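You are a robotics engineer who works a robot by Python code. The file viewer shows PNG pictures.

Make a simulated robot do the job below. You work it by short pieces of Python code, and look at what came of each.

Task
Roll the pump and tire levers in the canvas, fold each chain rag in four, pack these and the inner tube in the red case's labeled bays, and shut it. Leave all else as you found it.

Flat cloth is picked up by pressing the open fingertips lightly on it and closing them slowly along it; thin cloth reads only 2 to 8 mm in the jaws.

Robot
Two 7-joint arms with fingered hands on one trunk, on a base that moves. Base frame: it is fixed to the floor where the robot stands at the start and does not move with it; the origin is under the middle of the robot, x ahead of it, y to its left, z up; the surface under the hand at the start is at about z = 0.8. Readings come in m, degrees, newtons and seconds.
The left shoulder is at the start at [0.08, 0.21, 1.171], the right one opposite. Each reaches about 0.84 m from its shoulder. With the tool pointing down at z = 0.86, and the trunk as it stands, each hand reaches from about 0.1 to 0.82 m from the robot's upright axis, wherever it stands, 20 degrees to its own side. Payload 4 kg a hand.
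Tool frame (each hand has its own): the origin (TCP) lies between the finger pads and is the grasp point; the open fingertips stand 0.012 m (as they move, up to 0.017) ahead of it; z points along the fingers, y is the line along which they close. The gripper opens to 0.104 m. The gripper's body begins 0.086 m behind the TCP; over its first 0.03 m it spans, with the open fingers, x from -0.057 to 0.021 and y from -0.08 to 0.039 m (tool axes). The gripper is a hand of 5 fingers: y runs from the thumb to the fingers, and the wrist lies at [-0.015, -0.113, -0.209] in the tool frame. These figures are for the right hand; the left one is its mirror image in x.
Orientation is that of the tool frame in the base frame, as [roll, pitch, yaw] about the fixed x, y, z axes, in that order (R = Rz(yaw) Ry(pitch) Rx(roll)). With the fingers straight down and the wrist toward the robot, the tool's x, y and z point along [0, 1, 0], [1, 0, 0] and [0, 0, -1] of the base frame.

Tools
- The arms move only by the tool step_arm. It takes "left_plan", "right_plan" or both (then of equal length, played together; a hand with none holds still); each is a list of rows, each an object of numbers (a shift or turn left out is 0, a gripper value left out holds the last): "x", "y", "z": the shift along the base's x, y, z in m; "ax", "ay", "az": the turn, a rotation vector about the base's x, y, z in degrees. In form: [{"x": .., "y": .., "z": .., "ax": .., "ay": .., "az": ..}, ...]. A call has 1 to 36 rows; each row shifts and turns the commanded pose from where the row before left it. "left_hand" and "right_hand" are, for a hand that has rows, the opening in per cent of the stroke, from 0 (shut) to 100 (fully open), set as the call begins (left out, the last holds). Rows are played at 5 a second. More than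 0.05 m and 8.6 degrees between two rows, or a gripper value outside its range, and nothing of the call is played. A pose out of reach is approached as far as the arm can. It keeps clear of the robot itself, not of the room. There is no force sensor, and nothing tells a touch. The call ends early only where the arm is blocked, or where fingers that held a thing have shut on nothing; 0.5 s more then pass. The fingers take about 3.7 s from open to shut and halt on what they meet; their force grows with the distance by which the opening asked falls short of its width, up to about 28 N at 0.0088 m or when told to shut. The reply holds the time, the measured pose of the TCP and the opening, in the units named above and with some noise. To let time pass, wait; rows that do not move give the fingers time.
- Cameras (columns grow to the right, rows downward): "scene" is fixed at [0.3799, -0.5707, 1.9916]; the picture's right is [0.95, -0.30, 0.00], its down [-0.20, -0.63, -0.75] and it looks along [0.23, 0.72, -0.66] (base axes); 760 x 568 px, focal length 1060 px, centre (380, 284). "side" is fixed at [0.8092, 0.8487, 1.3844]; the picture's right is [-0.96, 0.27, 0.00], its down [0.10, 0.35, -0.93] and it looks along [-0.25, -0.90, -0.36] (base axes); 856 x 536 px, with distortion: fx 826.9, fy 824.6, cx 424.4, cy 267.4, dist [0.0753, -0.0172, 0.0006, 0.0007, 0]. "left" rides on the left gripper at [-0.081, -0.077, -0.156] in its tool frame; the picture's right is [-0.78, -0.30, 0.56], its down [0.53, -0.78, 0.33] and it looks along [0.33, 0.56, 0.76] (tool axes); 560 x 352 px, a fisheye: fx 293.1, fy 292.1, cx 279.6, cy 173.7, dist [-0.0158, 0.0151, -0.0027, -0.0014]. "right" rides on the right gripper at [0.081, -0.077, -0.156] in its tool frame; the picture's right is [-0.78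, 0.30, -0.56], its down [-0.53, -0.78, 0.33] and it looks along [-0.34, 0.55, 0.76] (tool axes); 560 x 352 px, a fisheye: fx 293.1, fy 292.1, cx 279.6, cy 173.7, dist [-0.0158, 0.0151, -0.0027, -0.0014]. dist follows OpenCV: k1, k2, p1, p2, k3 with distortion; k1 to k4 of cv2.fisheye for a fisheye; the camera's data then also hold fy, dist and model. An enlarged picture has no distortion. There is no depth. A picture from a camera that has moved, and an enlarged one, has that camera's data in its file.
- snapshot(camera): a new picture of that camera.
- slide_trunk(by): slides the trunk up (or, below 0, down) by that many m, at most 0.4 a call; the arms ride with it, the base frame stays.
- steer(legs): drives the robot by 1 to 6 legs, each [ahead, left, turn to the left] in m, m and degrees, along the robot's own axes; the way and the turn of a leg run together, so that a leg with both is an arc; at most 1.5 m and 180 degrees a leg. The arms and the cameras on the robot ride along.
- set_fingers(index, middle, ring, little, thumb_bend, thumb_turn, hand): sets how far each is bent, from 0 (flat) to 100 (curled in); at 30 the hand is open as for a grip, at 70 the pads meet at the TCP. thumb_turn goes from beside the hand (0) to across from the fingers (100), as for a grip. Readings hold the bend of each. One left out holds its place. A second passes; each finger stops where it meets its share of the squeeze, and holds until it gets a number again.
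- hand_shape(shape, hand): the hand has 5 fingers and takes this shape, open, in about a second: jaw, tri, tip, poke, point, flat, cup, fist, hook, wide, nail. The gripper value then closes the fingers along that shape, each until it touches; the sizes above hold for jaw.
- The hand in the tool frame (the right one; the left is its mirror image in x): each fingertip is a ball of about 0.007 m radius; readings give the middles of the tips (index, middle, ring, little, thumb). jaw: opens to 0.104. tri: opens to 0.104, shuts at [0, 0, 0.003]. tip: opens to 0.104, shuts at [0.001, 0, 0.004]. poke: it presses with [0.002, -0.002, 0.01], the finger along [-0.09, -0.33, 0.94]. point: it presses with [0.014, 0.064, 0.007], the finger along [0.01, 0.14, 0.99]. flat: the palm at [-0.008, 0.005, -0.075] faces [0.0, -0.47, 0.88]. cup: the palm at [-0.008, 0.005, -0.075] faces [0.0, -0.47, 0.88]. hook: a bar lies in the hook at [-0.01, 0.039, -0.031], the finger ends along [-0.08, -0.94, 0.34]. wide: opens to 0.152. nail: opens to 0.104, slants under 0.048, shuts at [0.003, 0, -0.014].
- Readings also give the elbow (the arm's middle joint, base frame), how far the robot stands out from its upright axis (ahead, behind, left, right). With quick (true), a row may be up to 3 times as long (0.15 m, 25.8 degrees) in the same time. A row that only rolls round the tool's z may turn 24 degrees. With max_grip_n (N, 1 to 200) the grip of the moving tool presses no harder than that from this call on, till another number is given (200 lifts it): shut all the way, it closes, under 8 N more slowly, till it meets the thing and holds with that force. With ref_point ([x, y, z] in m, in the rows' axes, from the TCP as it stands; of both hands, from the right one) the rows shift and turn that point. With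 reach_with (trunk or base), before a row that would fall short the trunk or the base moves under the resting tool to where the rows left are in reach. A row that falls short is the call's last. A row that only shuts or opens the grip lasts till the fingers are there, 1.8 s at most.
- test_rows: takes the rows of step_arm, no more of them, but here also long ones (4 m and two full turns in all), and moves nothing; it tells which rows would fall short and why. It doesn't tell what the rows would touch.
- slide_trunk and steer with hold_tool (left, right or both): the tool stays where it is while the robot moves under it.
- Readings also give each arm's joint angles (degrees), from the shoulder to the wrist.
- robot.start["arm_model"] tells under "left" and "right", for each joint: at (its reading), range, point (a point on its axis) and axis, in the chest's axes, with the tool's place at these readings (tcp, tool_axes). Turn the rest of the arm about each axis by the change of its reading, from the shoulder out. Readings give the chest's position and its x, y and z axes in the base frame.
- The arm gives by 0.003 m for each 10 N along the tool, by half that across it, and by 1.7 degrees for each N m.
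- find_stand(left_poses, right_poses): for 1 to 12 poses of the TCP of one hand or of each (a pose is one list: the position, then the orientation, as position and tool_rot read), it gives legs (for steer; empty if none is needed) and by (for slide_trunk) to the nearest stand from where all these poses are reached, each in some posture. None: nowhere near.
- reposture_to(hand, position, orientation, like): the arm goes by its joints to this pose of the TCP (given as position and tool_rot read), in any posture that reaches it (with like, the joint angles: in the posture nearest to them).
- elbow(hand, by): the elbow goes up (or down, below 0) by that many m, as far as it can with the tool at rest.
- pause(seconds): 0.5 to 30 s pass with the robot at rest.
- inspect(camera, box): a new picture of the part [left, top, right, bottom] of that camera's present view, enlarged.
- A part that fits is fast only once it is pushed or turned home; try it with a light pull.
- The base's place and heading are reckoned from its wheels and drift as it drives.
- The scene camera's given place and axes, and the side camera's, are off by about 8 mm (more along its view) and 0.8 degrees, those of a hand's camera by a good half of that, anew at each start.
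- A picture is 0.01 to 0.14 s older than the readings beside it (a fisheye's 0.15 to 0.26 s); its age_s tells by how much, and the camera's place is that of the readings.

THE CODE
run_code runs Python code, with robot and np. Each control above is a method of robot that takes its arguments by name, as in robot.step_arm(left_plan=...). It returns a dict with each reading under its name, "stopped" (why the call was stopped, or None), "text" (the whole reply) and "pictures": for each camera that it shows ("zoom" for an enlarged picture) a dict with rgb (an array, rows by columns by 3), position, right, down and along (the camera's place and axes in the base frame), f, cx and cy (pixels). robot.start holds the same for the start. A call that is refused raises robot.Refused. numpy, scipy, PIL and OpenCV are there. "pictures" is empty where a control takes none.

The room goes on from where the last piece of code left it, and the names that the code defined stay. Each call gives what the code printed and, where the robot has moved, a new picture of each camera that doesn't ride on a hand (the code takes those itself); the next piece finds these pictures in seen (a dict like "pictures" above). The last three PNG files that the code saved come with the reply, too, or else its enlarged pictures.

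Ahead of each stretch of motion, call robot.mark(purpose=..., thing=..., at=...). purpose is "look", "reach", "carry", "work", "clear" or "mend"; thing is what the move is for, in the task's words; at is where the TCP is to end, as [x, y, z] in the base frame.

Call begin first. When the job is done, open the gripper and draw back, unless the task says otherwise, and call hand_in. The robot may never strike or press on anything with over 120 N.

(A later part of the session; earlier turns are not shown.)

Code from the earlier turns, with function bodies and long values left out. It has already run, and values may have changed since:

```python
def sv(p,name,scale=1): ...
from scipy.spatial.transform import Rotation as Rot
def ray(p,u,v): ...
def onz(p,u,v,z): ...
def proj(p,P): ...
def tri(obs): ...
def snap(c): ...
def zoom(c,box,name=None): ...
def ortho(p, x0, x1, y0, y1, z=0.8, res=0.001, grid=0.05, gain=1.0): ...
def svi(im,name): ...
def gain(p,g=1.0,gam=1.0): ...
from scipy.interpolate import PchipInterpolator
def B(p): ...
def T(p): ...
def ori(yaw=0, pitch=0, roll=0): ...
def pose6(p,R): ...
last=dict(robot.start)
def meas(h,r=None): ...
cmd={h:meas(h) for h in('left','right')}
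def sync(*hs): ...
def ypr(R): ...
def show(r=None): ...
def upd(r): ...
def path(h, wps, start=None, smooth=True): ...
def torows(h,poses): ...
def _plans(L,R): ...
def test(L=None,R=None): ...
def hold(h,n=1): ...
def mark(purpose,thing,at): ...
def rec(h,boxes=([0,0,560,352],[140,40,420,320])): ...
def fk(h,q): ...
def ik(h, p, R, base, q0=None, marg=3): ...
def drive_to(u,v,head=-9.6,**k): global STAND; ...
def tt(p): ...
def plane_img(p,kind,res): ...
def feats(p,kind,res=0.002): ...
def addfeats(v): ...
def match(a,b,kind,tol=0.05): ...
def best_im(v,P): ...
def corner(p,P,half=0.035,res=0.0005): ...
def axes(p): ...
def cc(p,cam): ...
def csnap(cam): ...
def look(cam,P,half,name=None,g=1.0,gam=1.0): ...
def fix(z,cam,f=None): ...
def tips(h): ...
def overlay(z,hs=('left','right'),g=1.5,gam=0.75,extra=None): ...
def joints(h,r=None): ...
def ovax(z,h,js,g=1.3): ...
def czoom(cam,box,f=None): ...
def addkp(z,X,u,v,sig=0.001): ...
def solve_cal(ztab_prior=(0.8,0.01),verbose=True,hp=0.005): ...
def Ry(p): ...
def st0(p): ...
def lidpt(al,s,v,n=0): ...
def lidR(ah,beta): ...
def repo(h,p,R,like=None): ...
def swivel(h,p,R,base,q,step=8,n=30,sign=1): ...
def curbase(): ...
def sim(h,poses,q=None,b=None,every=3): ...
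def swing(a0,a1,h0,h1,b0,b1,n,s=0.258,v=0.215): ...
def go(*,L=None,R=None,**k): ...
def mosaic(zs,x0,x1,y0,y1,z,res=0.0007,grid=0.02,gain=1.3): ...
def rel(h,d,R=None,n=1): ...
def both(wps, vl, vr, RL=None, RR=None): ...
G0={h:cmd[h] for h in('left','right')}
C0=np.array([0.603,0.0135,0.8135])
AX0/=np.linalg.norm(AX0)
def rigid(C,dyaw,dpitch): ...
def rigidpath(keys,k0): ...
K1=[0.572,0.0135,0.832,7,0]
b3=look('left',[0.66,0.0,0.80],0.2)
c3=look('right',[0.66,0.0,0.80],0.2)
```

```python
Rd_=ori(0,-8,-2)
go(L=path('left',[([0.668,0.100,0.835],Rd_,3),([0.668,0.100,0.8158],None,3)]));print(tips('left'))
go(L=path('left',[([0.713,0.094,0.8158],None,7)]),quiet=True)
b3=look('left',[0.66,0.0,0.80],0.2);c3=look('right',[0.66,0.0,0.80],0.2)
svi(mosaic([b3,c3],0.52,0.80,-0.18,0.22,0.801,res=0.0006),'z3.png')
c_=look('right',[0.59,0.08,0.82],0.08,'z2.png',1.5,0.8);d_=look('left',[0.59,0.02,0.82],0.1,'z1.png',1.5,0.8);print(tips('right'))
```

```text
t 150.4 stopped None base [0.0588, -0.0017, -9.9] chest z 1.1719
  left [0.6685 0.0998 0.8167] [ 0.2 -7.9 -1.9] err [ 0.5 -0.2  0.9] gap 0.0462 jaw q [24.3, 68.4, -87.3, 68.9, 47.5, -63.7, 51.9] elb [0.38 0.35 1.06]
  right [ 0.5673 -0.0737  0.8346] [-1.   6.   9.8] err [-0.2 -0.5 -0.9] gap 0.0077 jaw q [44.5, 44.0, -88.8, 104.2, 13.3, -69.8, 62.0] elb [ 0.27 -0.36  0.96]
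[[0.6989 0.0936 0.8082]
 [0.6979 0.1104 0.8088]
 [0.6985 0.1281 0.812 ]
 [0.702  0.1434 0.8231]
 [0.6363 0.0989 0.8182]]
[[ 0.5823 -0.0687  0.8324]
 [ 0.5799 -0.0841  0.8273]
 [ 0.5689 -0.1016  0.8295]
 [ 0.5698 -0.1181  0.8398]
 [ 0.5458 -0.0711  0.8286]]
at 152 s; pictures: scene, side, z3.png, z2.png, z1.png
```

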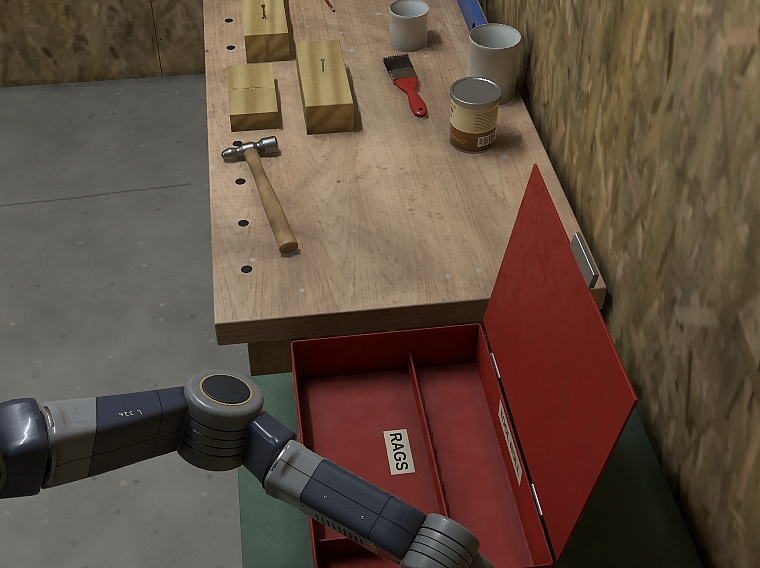

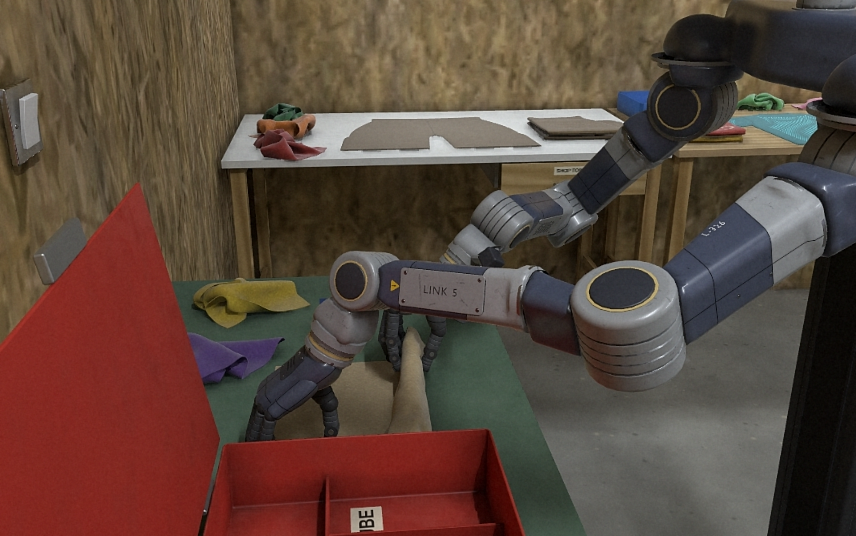

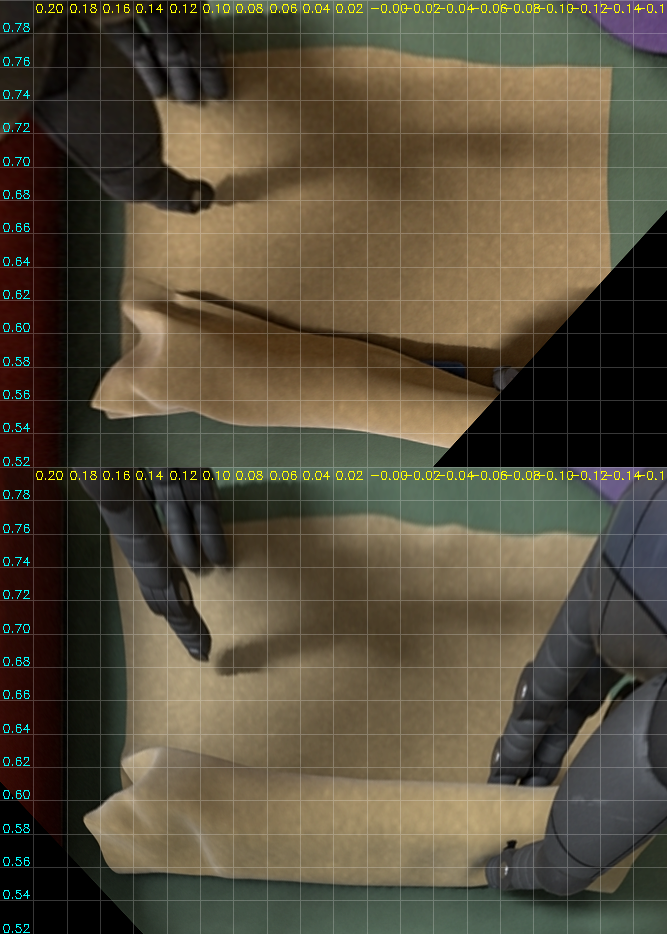

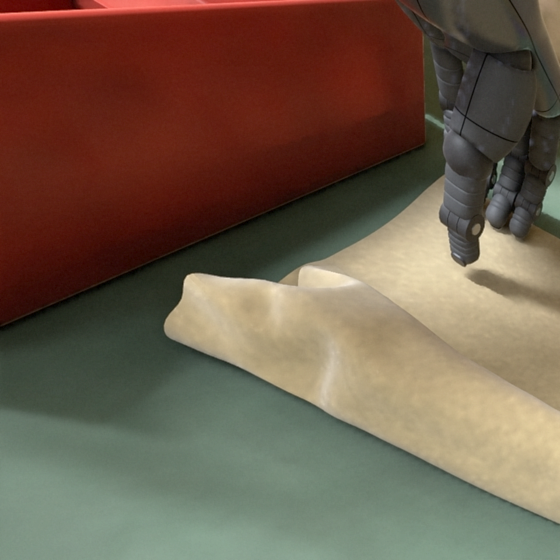

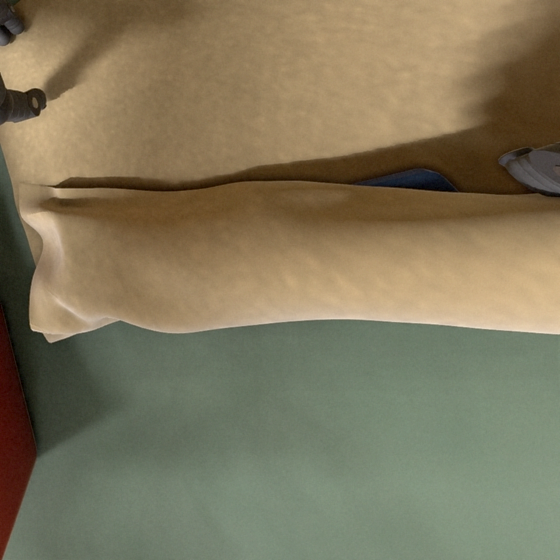

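```python
def about(h,C,Rm,C1):
    p,R=cmd[h];return np.array(C1)+Rm@(p-np.array(C)),Rm@R
C=np.array([0.564,-0.068,0.8315])
def Rz(a): return Rot.from_euler('z',a,degrees=True).as_matrix()
def Rx(a): return Rot.from_euler('x',a,degrees=True).as_matrix()
w1=about('right',C,Rz(4)@Ry(-20)@Rx(-3),[0.578,-0.068,0.828])
w2=about('right',C,Rz(10)@Ry(-22)@Rx(-8),[0.603,-0.067,0.8185])
print(np.array(last['right_fingertips'])@w2[1].T+w2[0])
mark('work','canvas',w2[0])
go(L=path('left',[([0.713,0.094,0.83],None,2),([0.72,0.11,0.86],ori(0,-8,-8),4)]),R=path('right',[(*w1,5),(*w2,5)]));print(tips('right'))
d_=look('left',[0.60,0.02,0.81],0.1,'z1.png',1.5,0.8)
c_=look('right',[0.60,0.06,0.82],0.08,'z2.png',1.5,0.8)
```

```text
[[ 0.6206 -0.0638  0.8129]
 [ 0.6201 -0.0801  0.811 ]
 [ 0.6147 -0.0983  0.8193]
 [ 0.6227 -0.1121  0.8306]
 [ 0.5865 -0.0727  0.8234]]
t 154.9 stopped None base [0.0588, -0.0017, -9.9] chest z 1.1724
  left [0.7202 0.11   0.8599] [-0.2 -7.9 -7.8] err [ 0.2 -0.  -0.1] gap 0.0471 jaw q [22.0, 72.4, -79.6, 57.5, 58.1, -60.8, 39.1] elb [0.39 0.34 1.08]
  right [ 0.6082 -0.071   0.8213] [  8.3 -15.7   1.8] err [-0.6 -0.3 -0.2] gap 0.0068 jaw q [24.3, 60.2, -76.1, 76.2, 45.6, -76.9, 39.5] elb [ 0.36 -0.33  1.02]
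[[ 0.6205 -0.0645  0.8127]
 [ 0.6201 -0.081   0.8108]
 [ 0.6134 -0.0983  0.8199]
 [ 0.6205 -0.1116  0.8306]
 [ 0.5871 -0.0731  0.8225]]
at 156 s; pictures: scene, side, z1.png, z2.png
```

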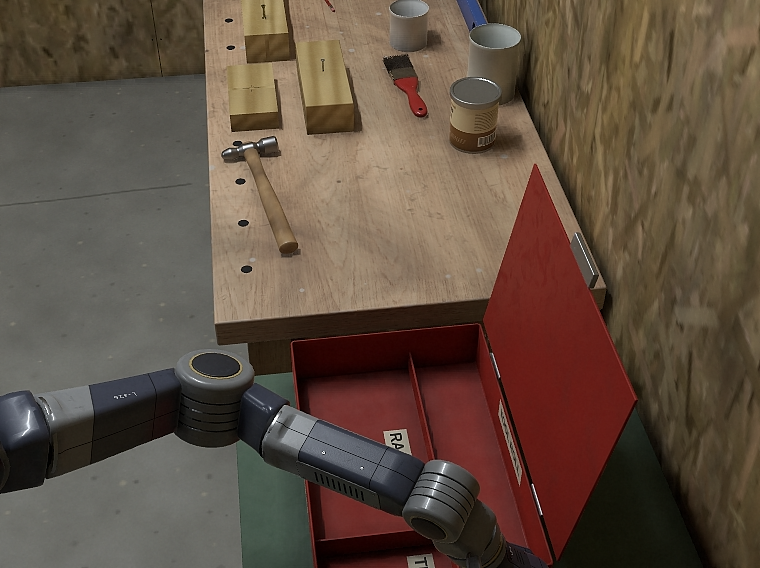

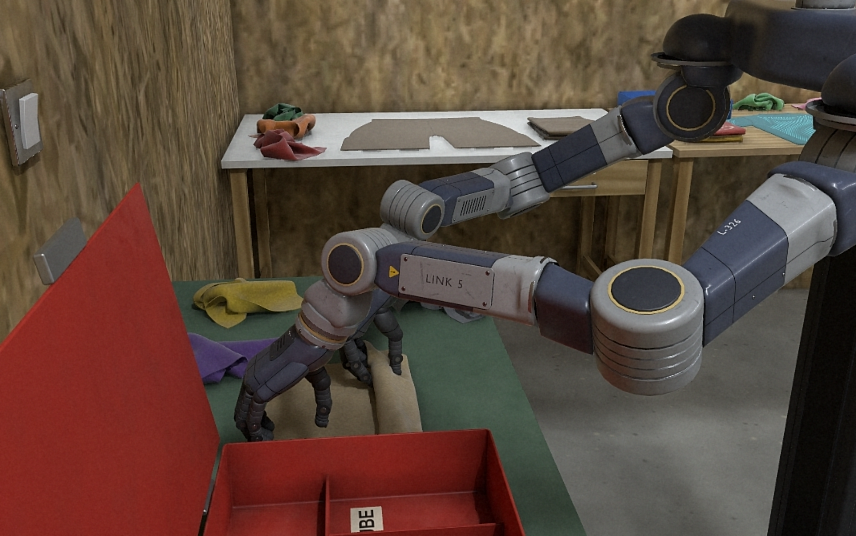

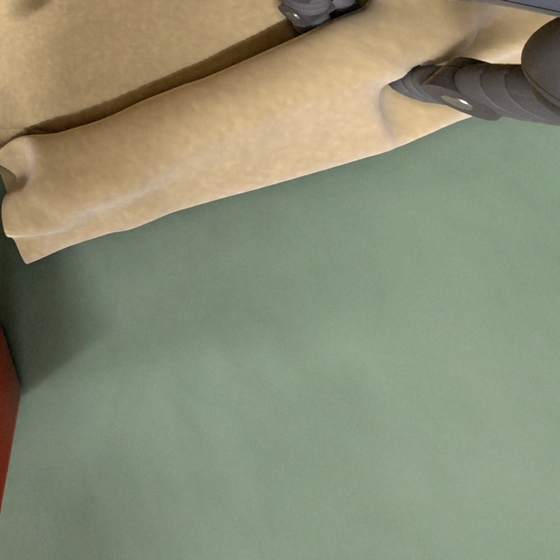

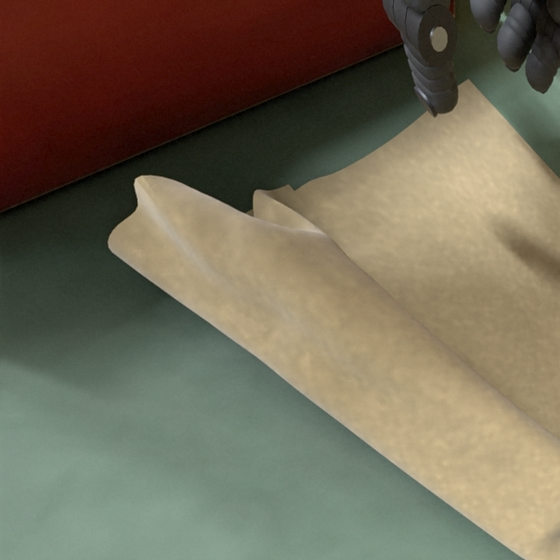

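```python
d_=look('side',[0.615,0.0,0.81],0.04,'z1.png',1.7,0.7)
b3=look('left',[0.66,0.0,0.80],0.2);c3=look('right',[0.66,0.0,0.80],0.2)
svi(mosaic([b3,c3],0.52,0.80,-0.18,0.22,0.812,res=0.0006),'z3.png')
```

```text
at 157 s; pictures: z1.png, z3.png
```

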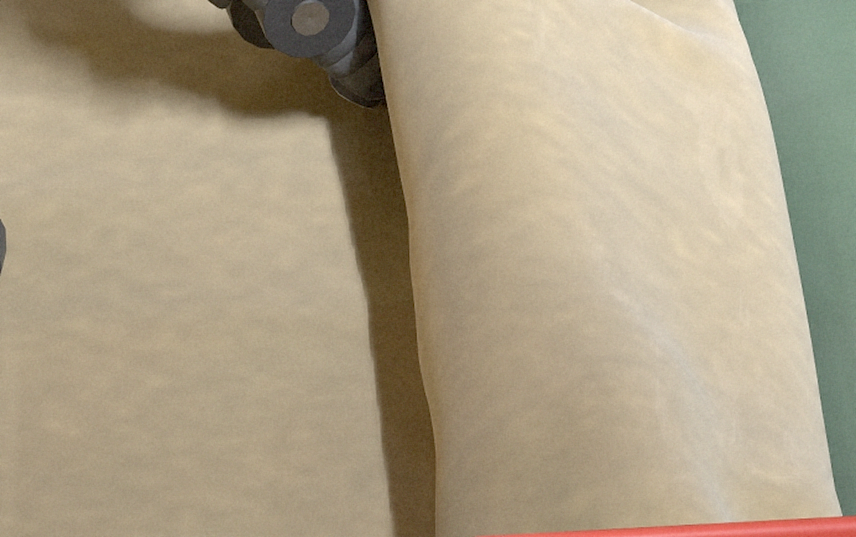

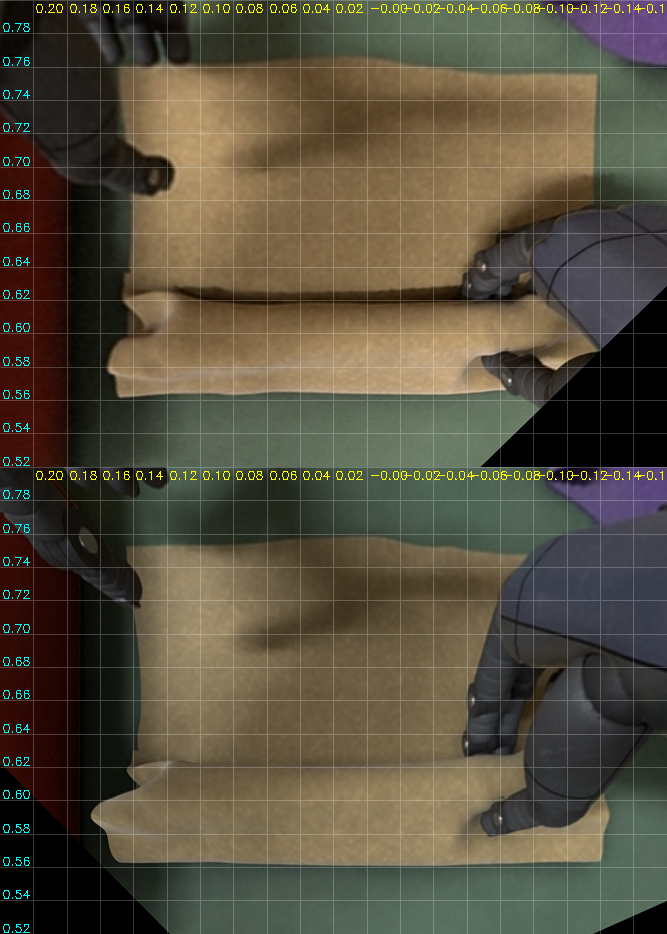

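```python
mark('reach','canvas',[0.54,0.008,0.76])
go(L=path('left',[([0.66,0.11,0.89],ori(0,10,-6),4)]),quiet=True)
upd(robot.hand_shape(shape='flat',hand='left'))
LP=ori(0,31,0)
Lp=path('left',[([0.58,0.07,0.84],ori(0,25,-2),5),([0.535,0.008,0.79],LP,5),([0.535,0.008,0.772],LP,2)])
sim('left',Lp+path('left',[([0.72,0.008,0.762],None,6)],start=Lp[-1]))
go(L=Lp);print(tips('left'))
mark('work','canvas',[0.70,0.008,0.761])
upd(robot.set_fingers(thumb_bend=32,hand='right'));print(tips('right'))
go(L=path('left',[([0.535,0.008,0.7605],None,3)]));print(tips('left'))
d_=look('side',[0.615,0.0,0.81],0.05,'z1.png',1.7,0.7)
c_=look('right',[0.60,0.04,0.82],0.1,'z2.png',1.5,0.8)
```

```text
2 [0.607 0.088 0.86 ] [ 41.  56. -99. 102.   3. -67.  78.] elb [0.32 0.39 1.01] wr [0.43 0.11 1.02]
   5 [0.568 0.057 0.83 ] [  39.   47. -109.  103.  -19.  -73.   88.] elb [0.3  0.37 0.97] wr [0.37 0.08 0.97]
   8 [0.538 0.013 0.8  ] [  29.   40. -111.   97.  -30.  -79.   94.] elb [0.3  0.33 0.95] wr [0.33 0.03 0.92]
   11 [0.535 0.008 0.772] [  28.   38. -113.   92.  -34.  -78.   98.] elb [0.3  0.32 0.94] wr [0.33 0.02 0.89]
   14 [0.628 0.008 0.767] [  19.   44. -100.   77.  -28.  -65.   98.] elb [0.33 0.3  0.96] wr [0.42 0.02 0.89]
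   17 [0.72  0.008 0.762] [  8.  51. -92.  56. -22. -51. 101.] elb [0.36 0.26 0.98] wr [0.51 0.02 0.88]
t 163.2 stopped None base [0.0588, -0.0017, -9.9] chest z 1.1727
  left [0.5349 0.0081 0.7721] [ 0.  31.3  0. ] err [-0.1  0.1  0.1] gap 0.0 flat q [27.3, 38.1, -113.1, 91.9, -34.6, -78.6, 99.1] elb [0.3  0.32 0.94]
  right [ 0.6086 -0.0713  0.821 ] [  8.2 -15.7   1.7] err [-0.1 -0.7 -0.5] gap 0.0071 jaw q [24.1, 60.2, -76.1, 75.8, 45.6, -76.7, 39.5] elb [ 0.36 -0.33  1.02]
[[ 0.6049 -0.0038  0.8443]
 [ 0.6149  0.0193  0.8438]
 [ 0.6064  0.0408  0.8418]
 [ 0.5807  0.0633  0.8422]
 [ 0.5592 -0.033   0.8416]]
[[ 0.6208 -0.0646  0.8117]
 [ 0.62   -0.0795  0.8106]
 [ 0.614  -0.0985  0.8199]
 [ 0.621  -0.1118  0.8306]
 [ 0.5569 -0.082   0.8328]]
t 165.3 stopped None base [0.0588, -0.0017, -9.9] chest z 1.1728
  left [0.5349 0.0089 0.761 ] [-0.1 31.5  0. ] err [-0.1  0.9  0.5] gap 0.0 flat q [27.3, 37.4, -113.9, 89.8, -35.8, -77.6, 100.8] elb [0.3  0.32 0.94]
  right [ 0.6086 -0.0712  0.8213] [  8.3 -15.7   1.7] err [-0.2 -0.6 -0.2] gap 0.0577 fingers q [24.1, 60.2, -76.1, 75.7, 45.6, -76.7, 39.4] elb [ 0.36 -0.33  1.02]
[[ 0.6047 -0.0033  0.8342]
 [ 0.6152  0.0195  0.8338]
 [ 0.6062  0.0415  0.8309]
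 [ 0.5805  0.0641  0.8312]
 [ 0.5589 -0.0322  0.8306]]
at 166 s; pictures: scene, side, z1.png, z2.png
```

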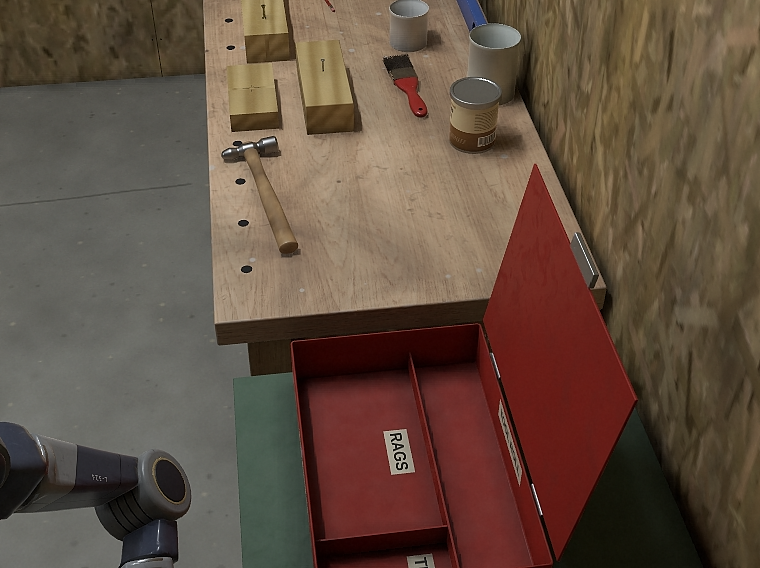

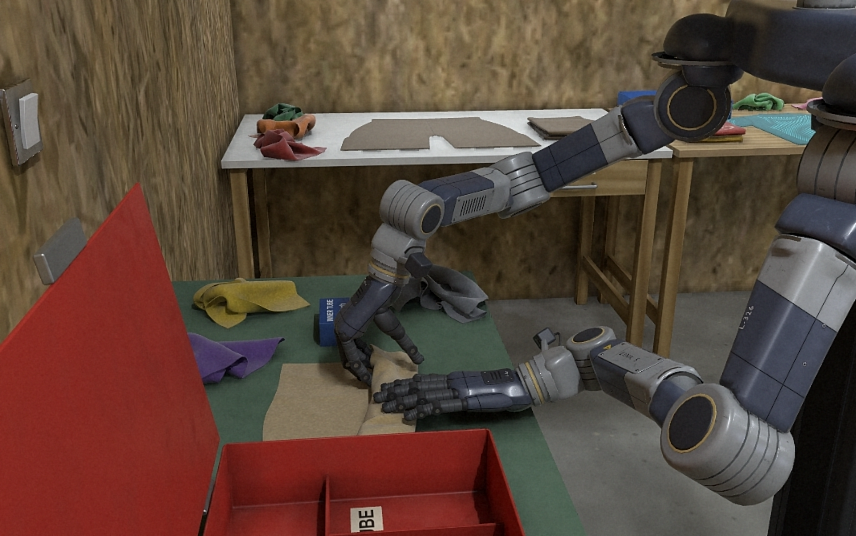

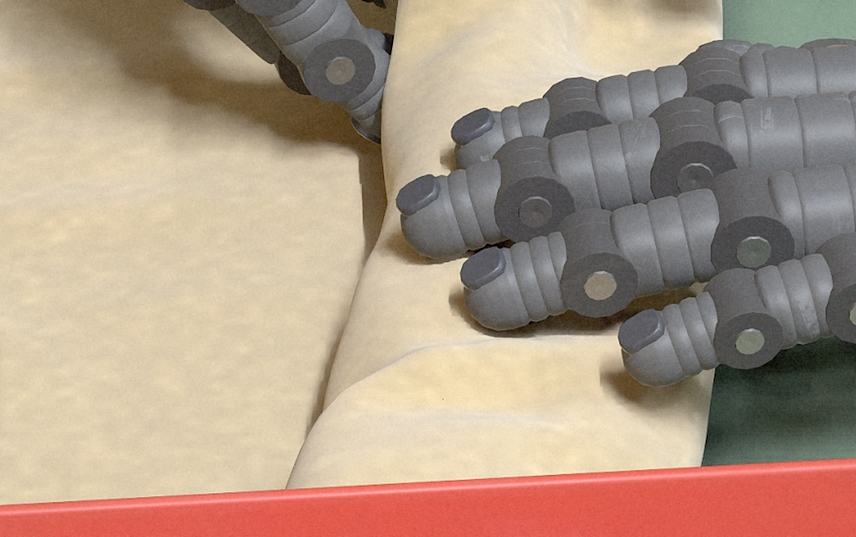

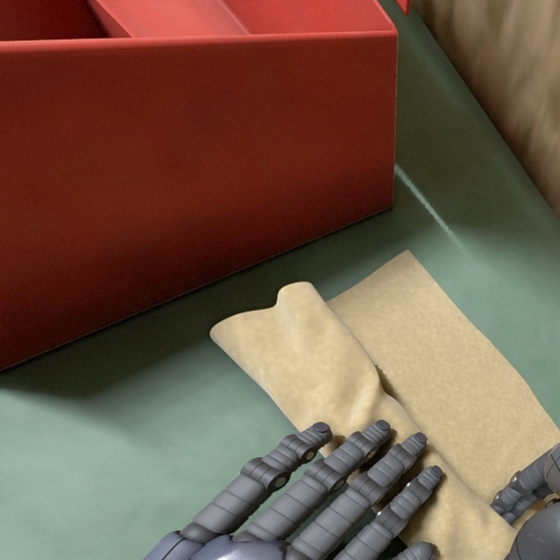

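```python
go(L=path('left',[([0.585,0.008,0.7605],None,10)]),R=path('right',[(cmd['right'][0]+[0.032,0,0.001],None,10)]));print(tips('left'))
d_=look('side',[0.64,0.0,0.81],0.05,'z1.png',1.7,0.7)
c3=look('right',[0.66,0.02,0.80],0.2)
svi(mosaic([c3],0.52,0.80,-0.18,0.22,0.812,res=0.0005),'z3.png')
```

```text
t 168.1 stopped None base [0.0589, -0.0017, -9.9] chest z 1.1726
  left [0.585  0.0079 0.7624] [-0.3 32.   0.2] err [-0.  -0.1  1.9] gap 0.0 flat q [22.8, 40.8, -106.7, 83.0, -32.3, -71.0, 100.4] elb [0.32 0.31 0.95]
  right [ 0.6407 -0.0709  0.8221] [  8.3 -15.7   1.7] err [-0.  -0.3 -0.4] gap 0.0573 fingers q [19.7, 62.6, -73.5, 66.6, 47.8, -74.2, 35.1] elb [ 0.38 -0.31  1.03]
[[ 0.6543 -0.004   0.8353]
 [ 0.6651  0.0184  0.8342]
 [ 0.6552  0.0392  0.8371]
 [ 0.6302  0.0626  0.8332]
 [ 0.6082 -0.0336  0.8321]]
at 169 s; pictures: scene, side, z1.png, z3.png
```

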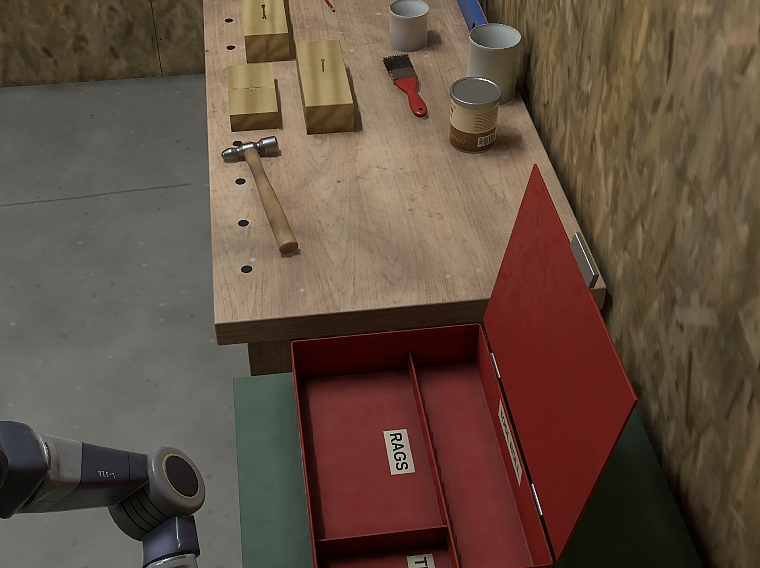

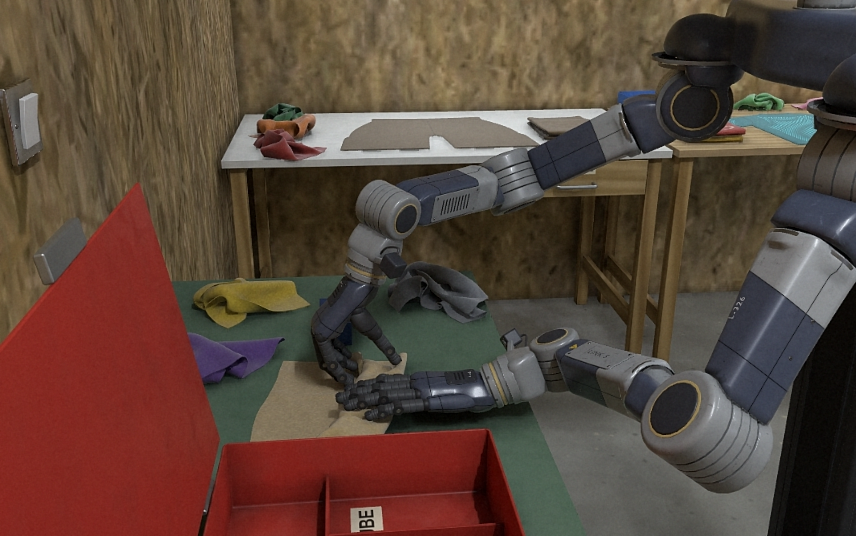

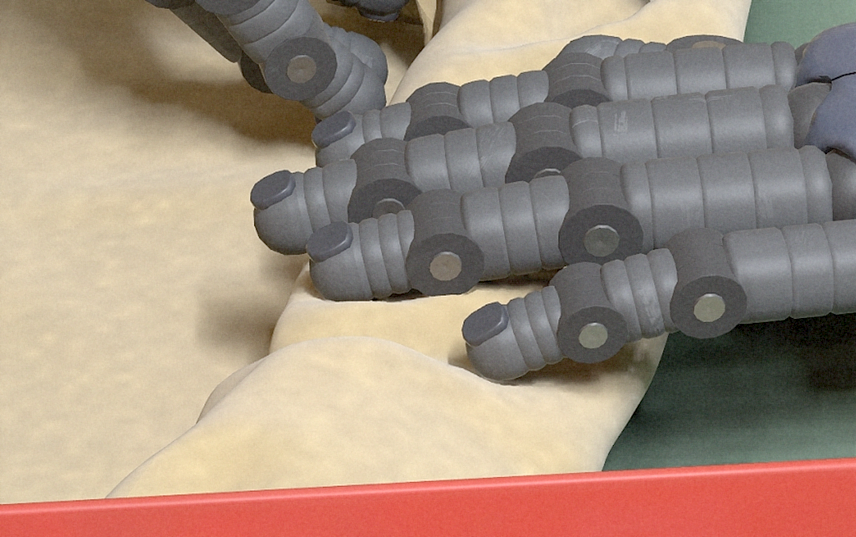

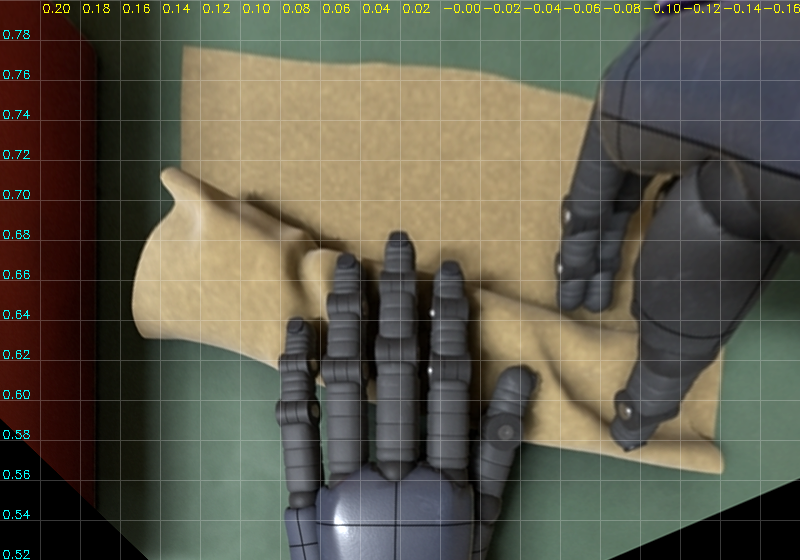

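```python
c_=look('right',[0.68,0.08,0.81],0.05,'z1.png',1.5,0.8)
c2=look('right',[0.63,-0.06,0.81],0.05,'z2.png',1.5,0.8)
d_=look('side',[0.625,-0.09,0.81],0.04,'z3.png',1.7,0.7)
```

```text
at 174 s; pictures: z1.png, z2.png, z3.png
```

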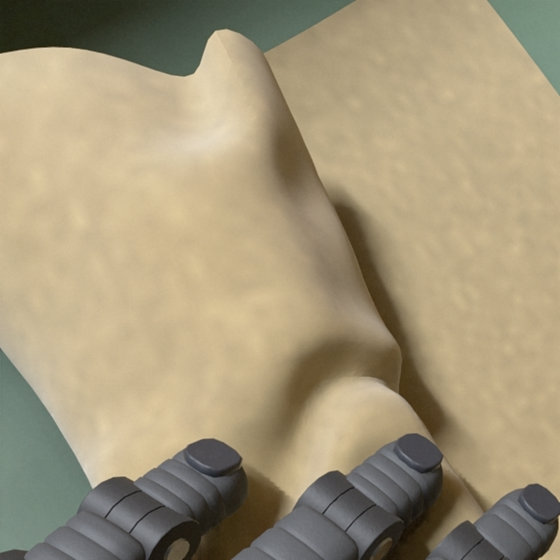

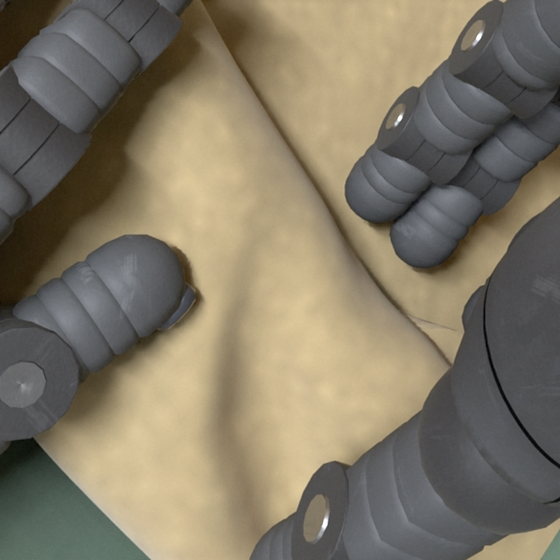

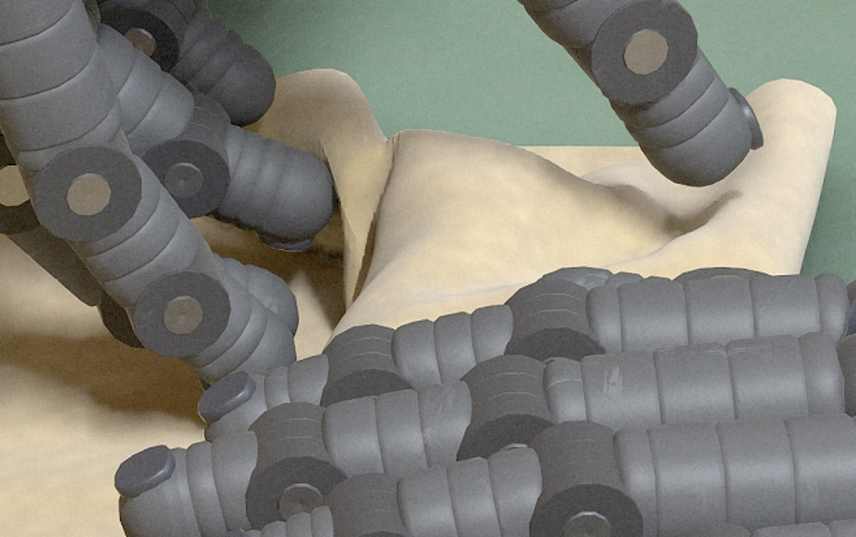

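```python
mark('clear','canvas',[0.62,0.10,0.88])
go(L=path('left',[([0.585,0.008,0.785],None,2),([0.63,0.09,0.87],ori(0,15,-6),5)]),R=path('right',[(cmd['right'][0]+[0.012,0,0.02],None,2),([0.69,-0.12,0.90],ori(0,-10,8),5)]),rh=60,quiet=True)
upd(robot.hand_shape(shape='jaw',hand='left'));show()
b3=look('left',[0.66,0.0,0.80],0.2,'z1.png',1.3,0.8);c3=look('right',[0.66,0.0,0.80],0.2)
svi(mosaic([b3,c3],0.52,0.80,-0.18,0.22,0.812,res=0.0006),'z3.png')
d_=look('side',[0.64,0.0,0.81],0.07,'z2.png',1.5,0.8)
```

```text
t 176.5 stopped None base [0.0588, -0.0017, -9.9] chest z 1.173
  left [0.6298 0.0912 0.8693] [ 0.2 15.1 -5.9] err [-0.2  1.2 -0.7] gap 0.0977 jaw q [38.6, 58.6, -92.2, 98.3, 12.5, -64.9, 72.7] elb [0.33 0.39 1.02]
  right [ 0.69   -0.1198  0.8997] [  0.4 -10.    8.1] err [ 0.   0.2 -0.3] gap 0.0617 jaw q [25.7, 68.2, -66.2, 66.8, 51.6, -74.4, 35.1] elb [ 0.38 -0.34  1.05]
at 178 s; pictures: scene, side, z1.png, z3.png, z2.png
```

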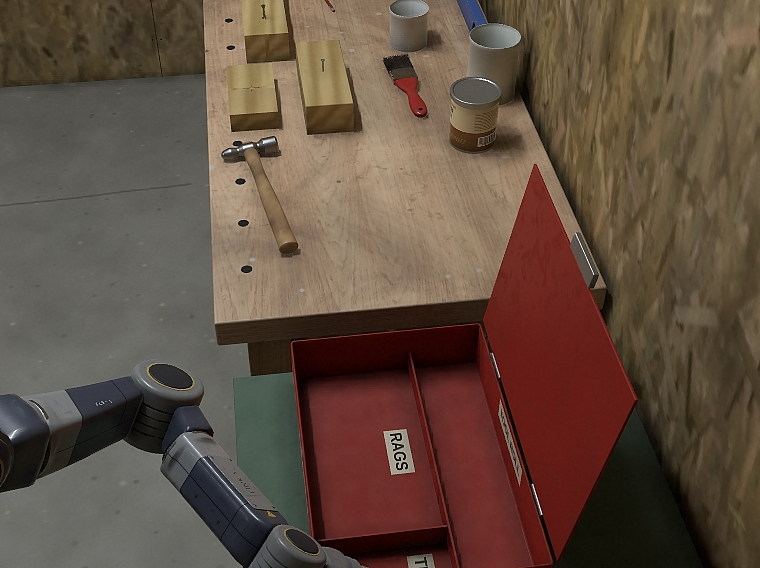

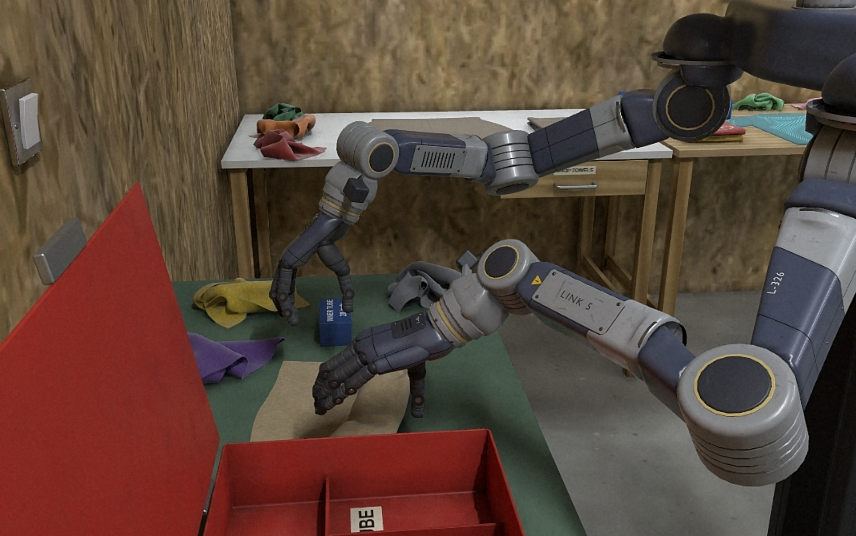

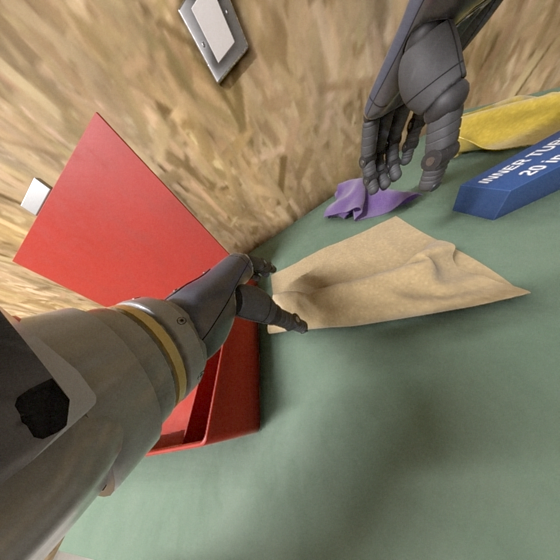

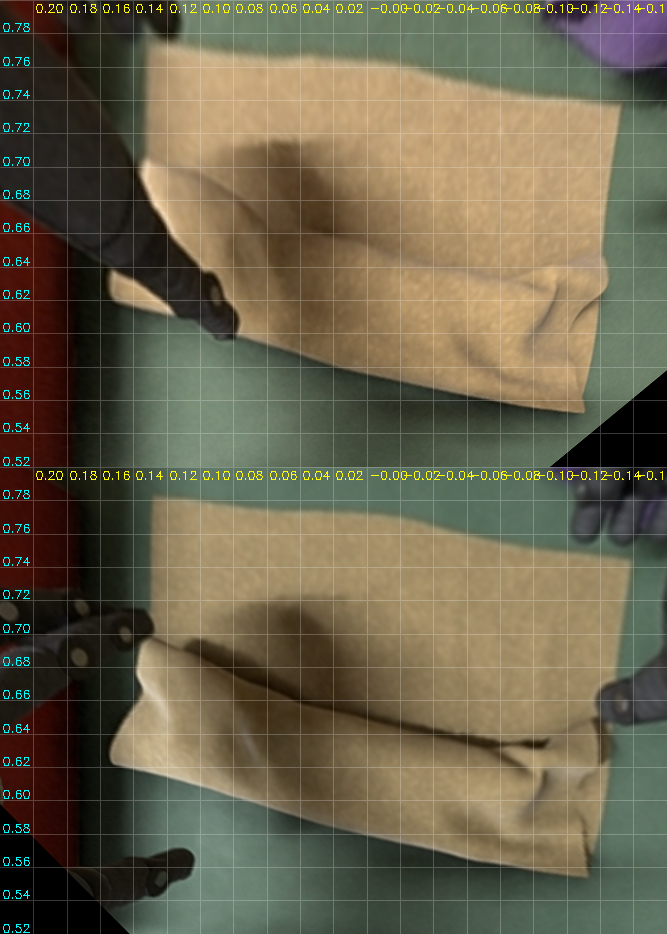

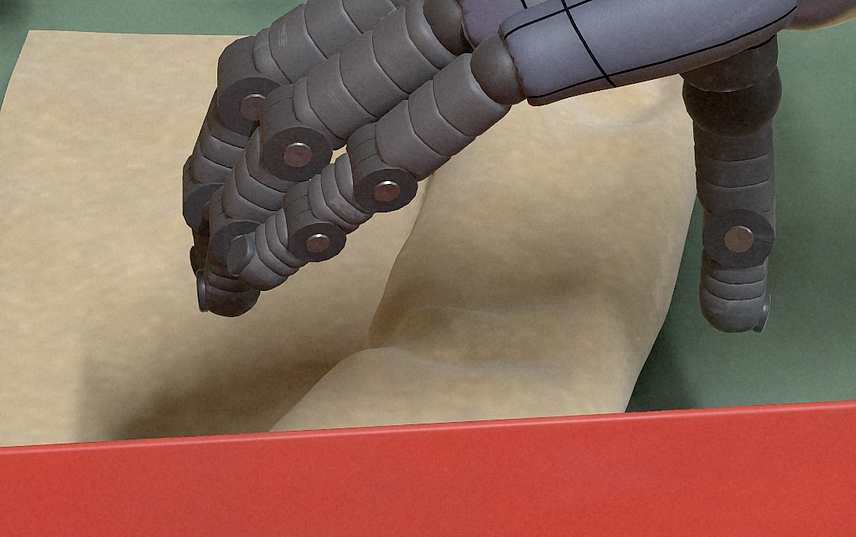

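```python
b3=look('left',[0.72,0.0,0.80],0.17);c3=look('right',[0.72,0.0,0.80],0.17)
svi(mosaic([b3,c3],0.62,0.86,-0.22,0.22,0.801,res=0.0006),'z3.png')
RL_=ori(-6,1.5,-3);RR_=ori(-6,1.5,3)
Lp=path('left',[([0.745,0.088,0.86],RL_,5),([0.753,0.088,0.812],None,4)])
Rp=path('right',[([0.72,-0.112,0.86],RR_,5),([0.722,-0.112,0.812],None,4)])
Lq=path('left',[([0.82,0.10,0.85],ori(0,18,-3),8)],start=Lp[-1]);Rq=path('right',[([0.83,-0.10,0.855],ori(0,18,3),8)],start=Rp[-1])
test(Lp+Lq,Rp+Rq);
```

```text
left_plan 17 max step 0.0336 max turn 3.1
right_plan 17 max step 0.0146 max turn 2.9
every row is in reach
left fingertips at the last pose, as now bent (base frame): [[0.879, -0.052, 0.865], [0.884, -0.036, 0.864], [0.886, -0.019, 0.867], [0.88, -0.001, 0.883], [0.769, -0.03, 0.83]]
right fingertips at the last pose, as now bent (base frame): [[0.84, -0.238, 0.863], [0.837, -0.255, 0.862], [0.834, -0.271, 0.866], [0.83, -0.286, 0.877], [0.767, -0.231, 0.84]]
at 181 s; pictures: scene, side, z3.png
```

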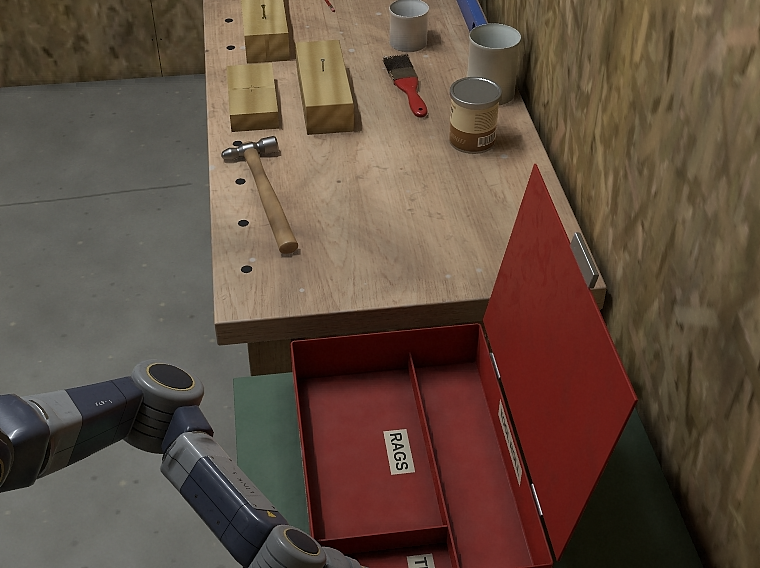

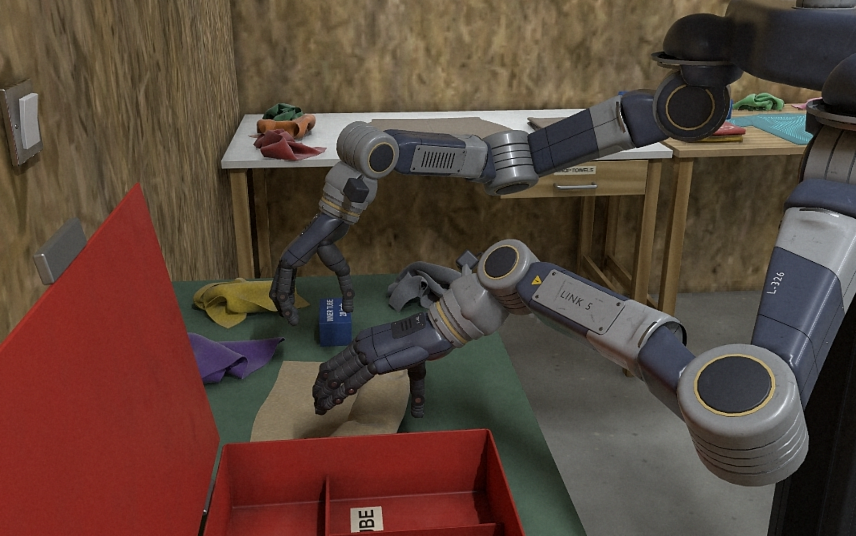

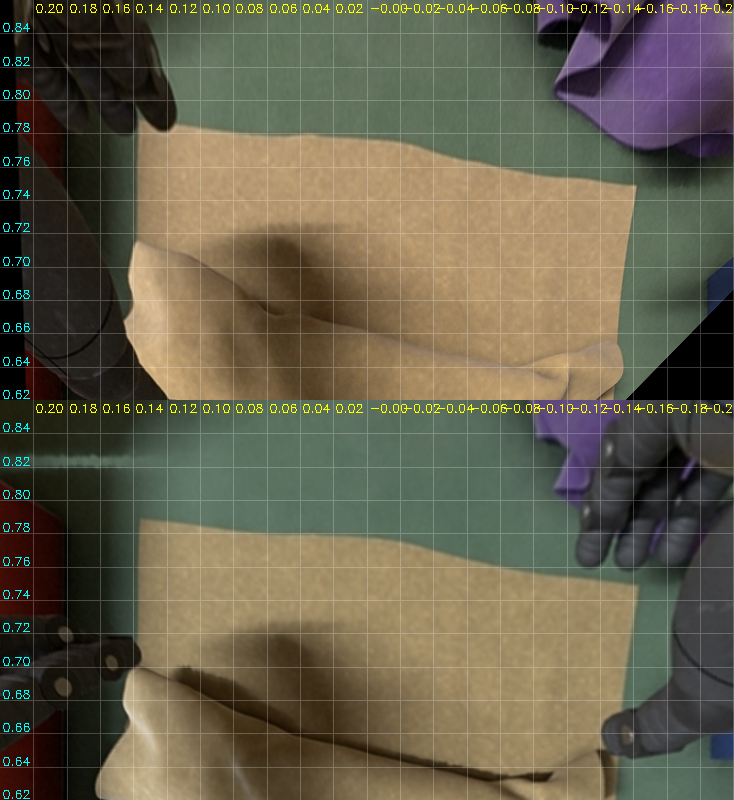

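```python
def pinch(Lt=None,Rt=None,opn=35,nap=5,zc=0.8113,hover=0.045,force=15,nclose=8,extra_wp=None):
    # Lt/Rt: (u,v,R): go over, down to a light press, close along the cloth
    P={}
    for h,t in(('left',Lt),('right',Rt)):
        if t: P[h]=path(h,([] if not extra_wp or h not in extra_wp else extra_wp[h])+[([t[0],t[1],(t[3] if len(t)>3 else zc)+hover],t[2],nap),([t[0],t[1],(t[3] if len(t)>3 else zc)],None,4)])
    go(L=P.get('left'),R=P.get('right'),lh=opn if Lt else None,rh=opn if Rt else None)
    go(L=hold('left',nclose) if Lt else None,R=hold('right',nclose) if Rt else None,lh=0 if Lt else None,rh=0 if Rt else None,max_grip_n=force)
mark('reach','canvas',[0.752,0.088,0.8113])
pinch((0.752,0.088,RL_),(0.723,-0.114,RR_),nap=9)
b=look('left',meas('left')[0],0.07,'z1.png',1.3,0.8);c_=look('right',meas('right')[0],0.07,'z2.png',1.3,0.8)
d_=look('left',[0.65,0.0,0.81],0.13,'z3.png',1.4,0.8)
```

```text
t 183.9 stopped None base [0.0588, -0.0017, -9.9] chest z 1.1721
  left [0.7524 0.0891 0.8133] [-6.1  1.7 -3.1] err [0.4 1.1 2. ] gap 0.0357 jaw q [16.4, 68.5, -84.0, 50.3, 48.3, -46.5, 39.6] elb [0.4  0.31 1.06]
  right [ 0.7228 -0.1139  0.813 ] [-5.8  1.6  3.1] err [-0.2  0.1  1.7] gap 0.036 jaw q [22.1, 60.5, -75.6, 62.2, 30.2, -58.7, 51.8] elb [ 0.37 -0.32  1.02]
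t 187.6 stopped None base [0.0588, -0.0017, -9.9] chest z 1.1719
  left [0.7523 0.0882 0.813 ] [-6.1  1.8 -3.2] err [0.3 0.2 1.7] gap 0.0 jaw q [16.4, 68.4, -84.0, 50.4, 48.2, -46.5, 39.8] elb [0.4  0.31 1.06]
  right [ 0.7226 -0.1138  0.8119] [-5.8  1.6  3. ] err [-0.4  0.2  0.6] gap 0.0 jaw q [22.1, 60.4, -75.6, 62.2, 30.1, -58.7, 51.9] elb [ 0.37 -0.32  1.02]
at 188 s; pictures: scene, side, z1.png, z2.png, z3.png
```

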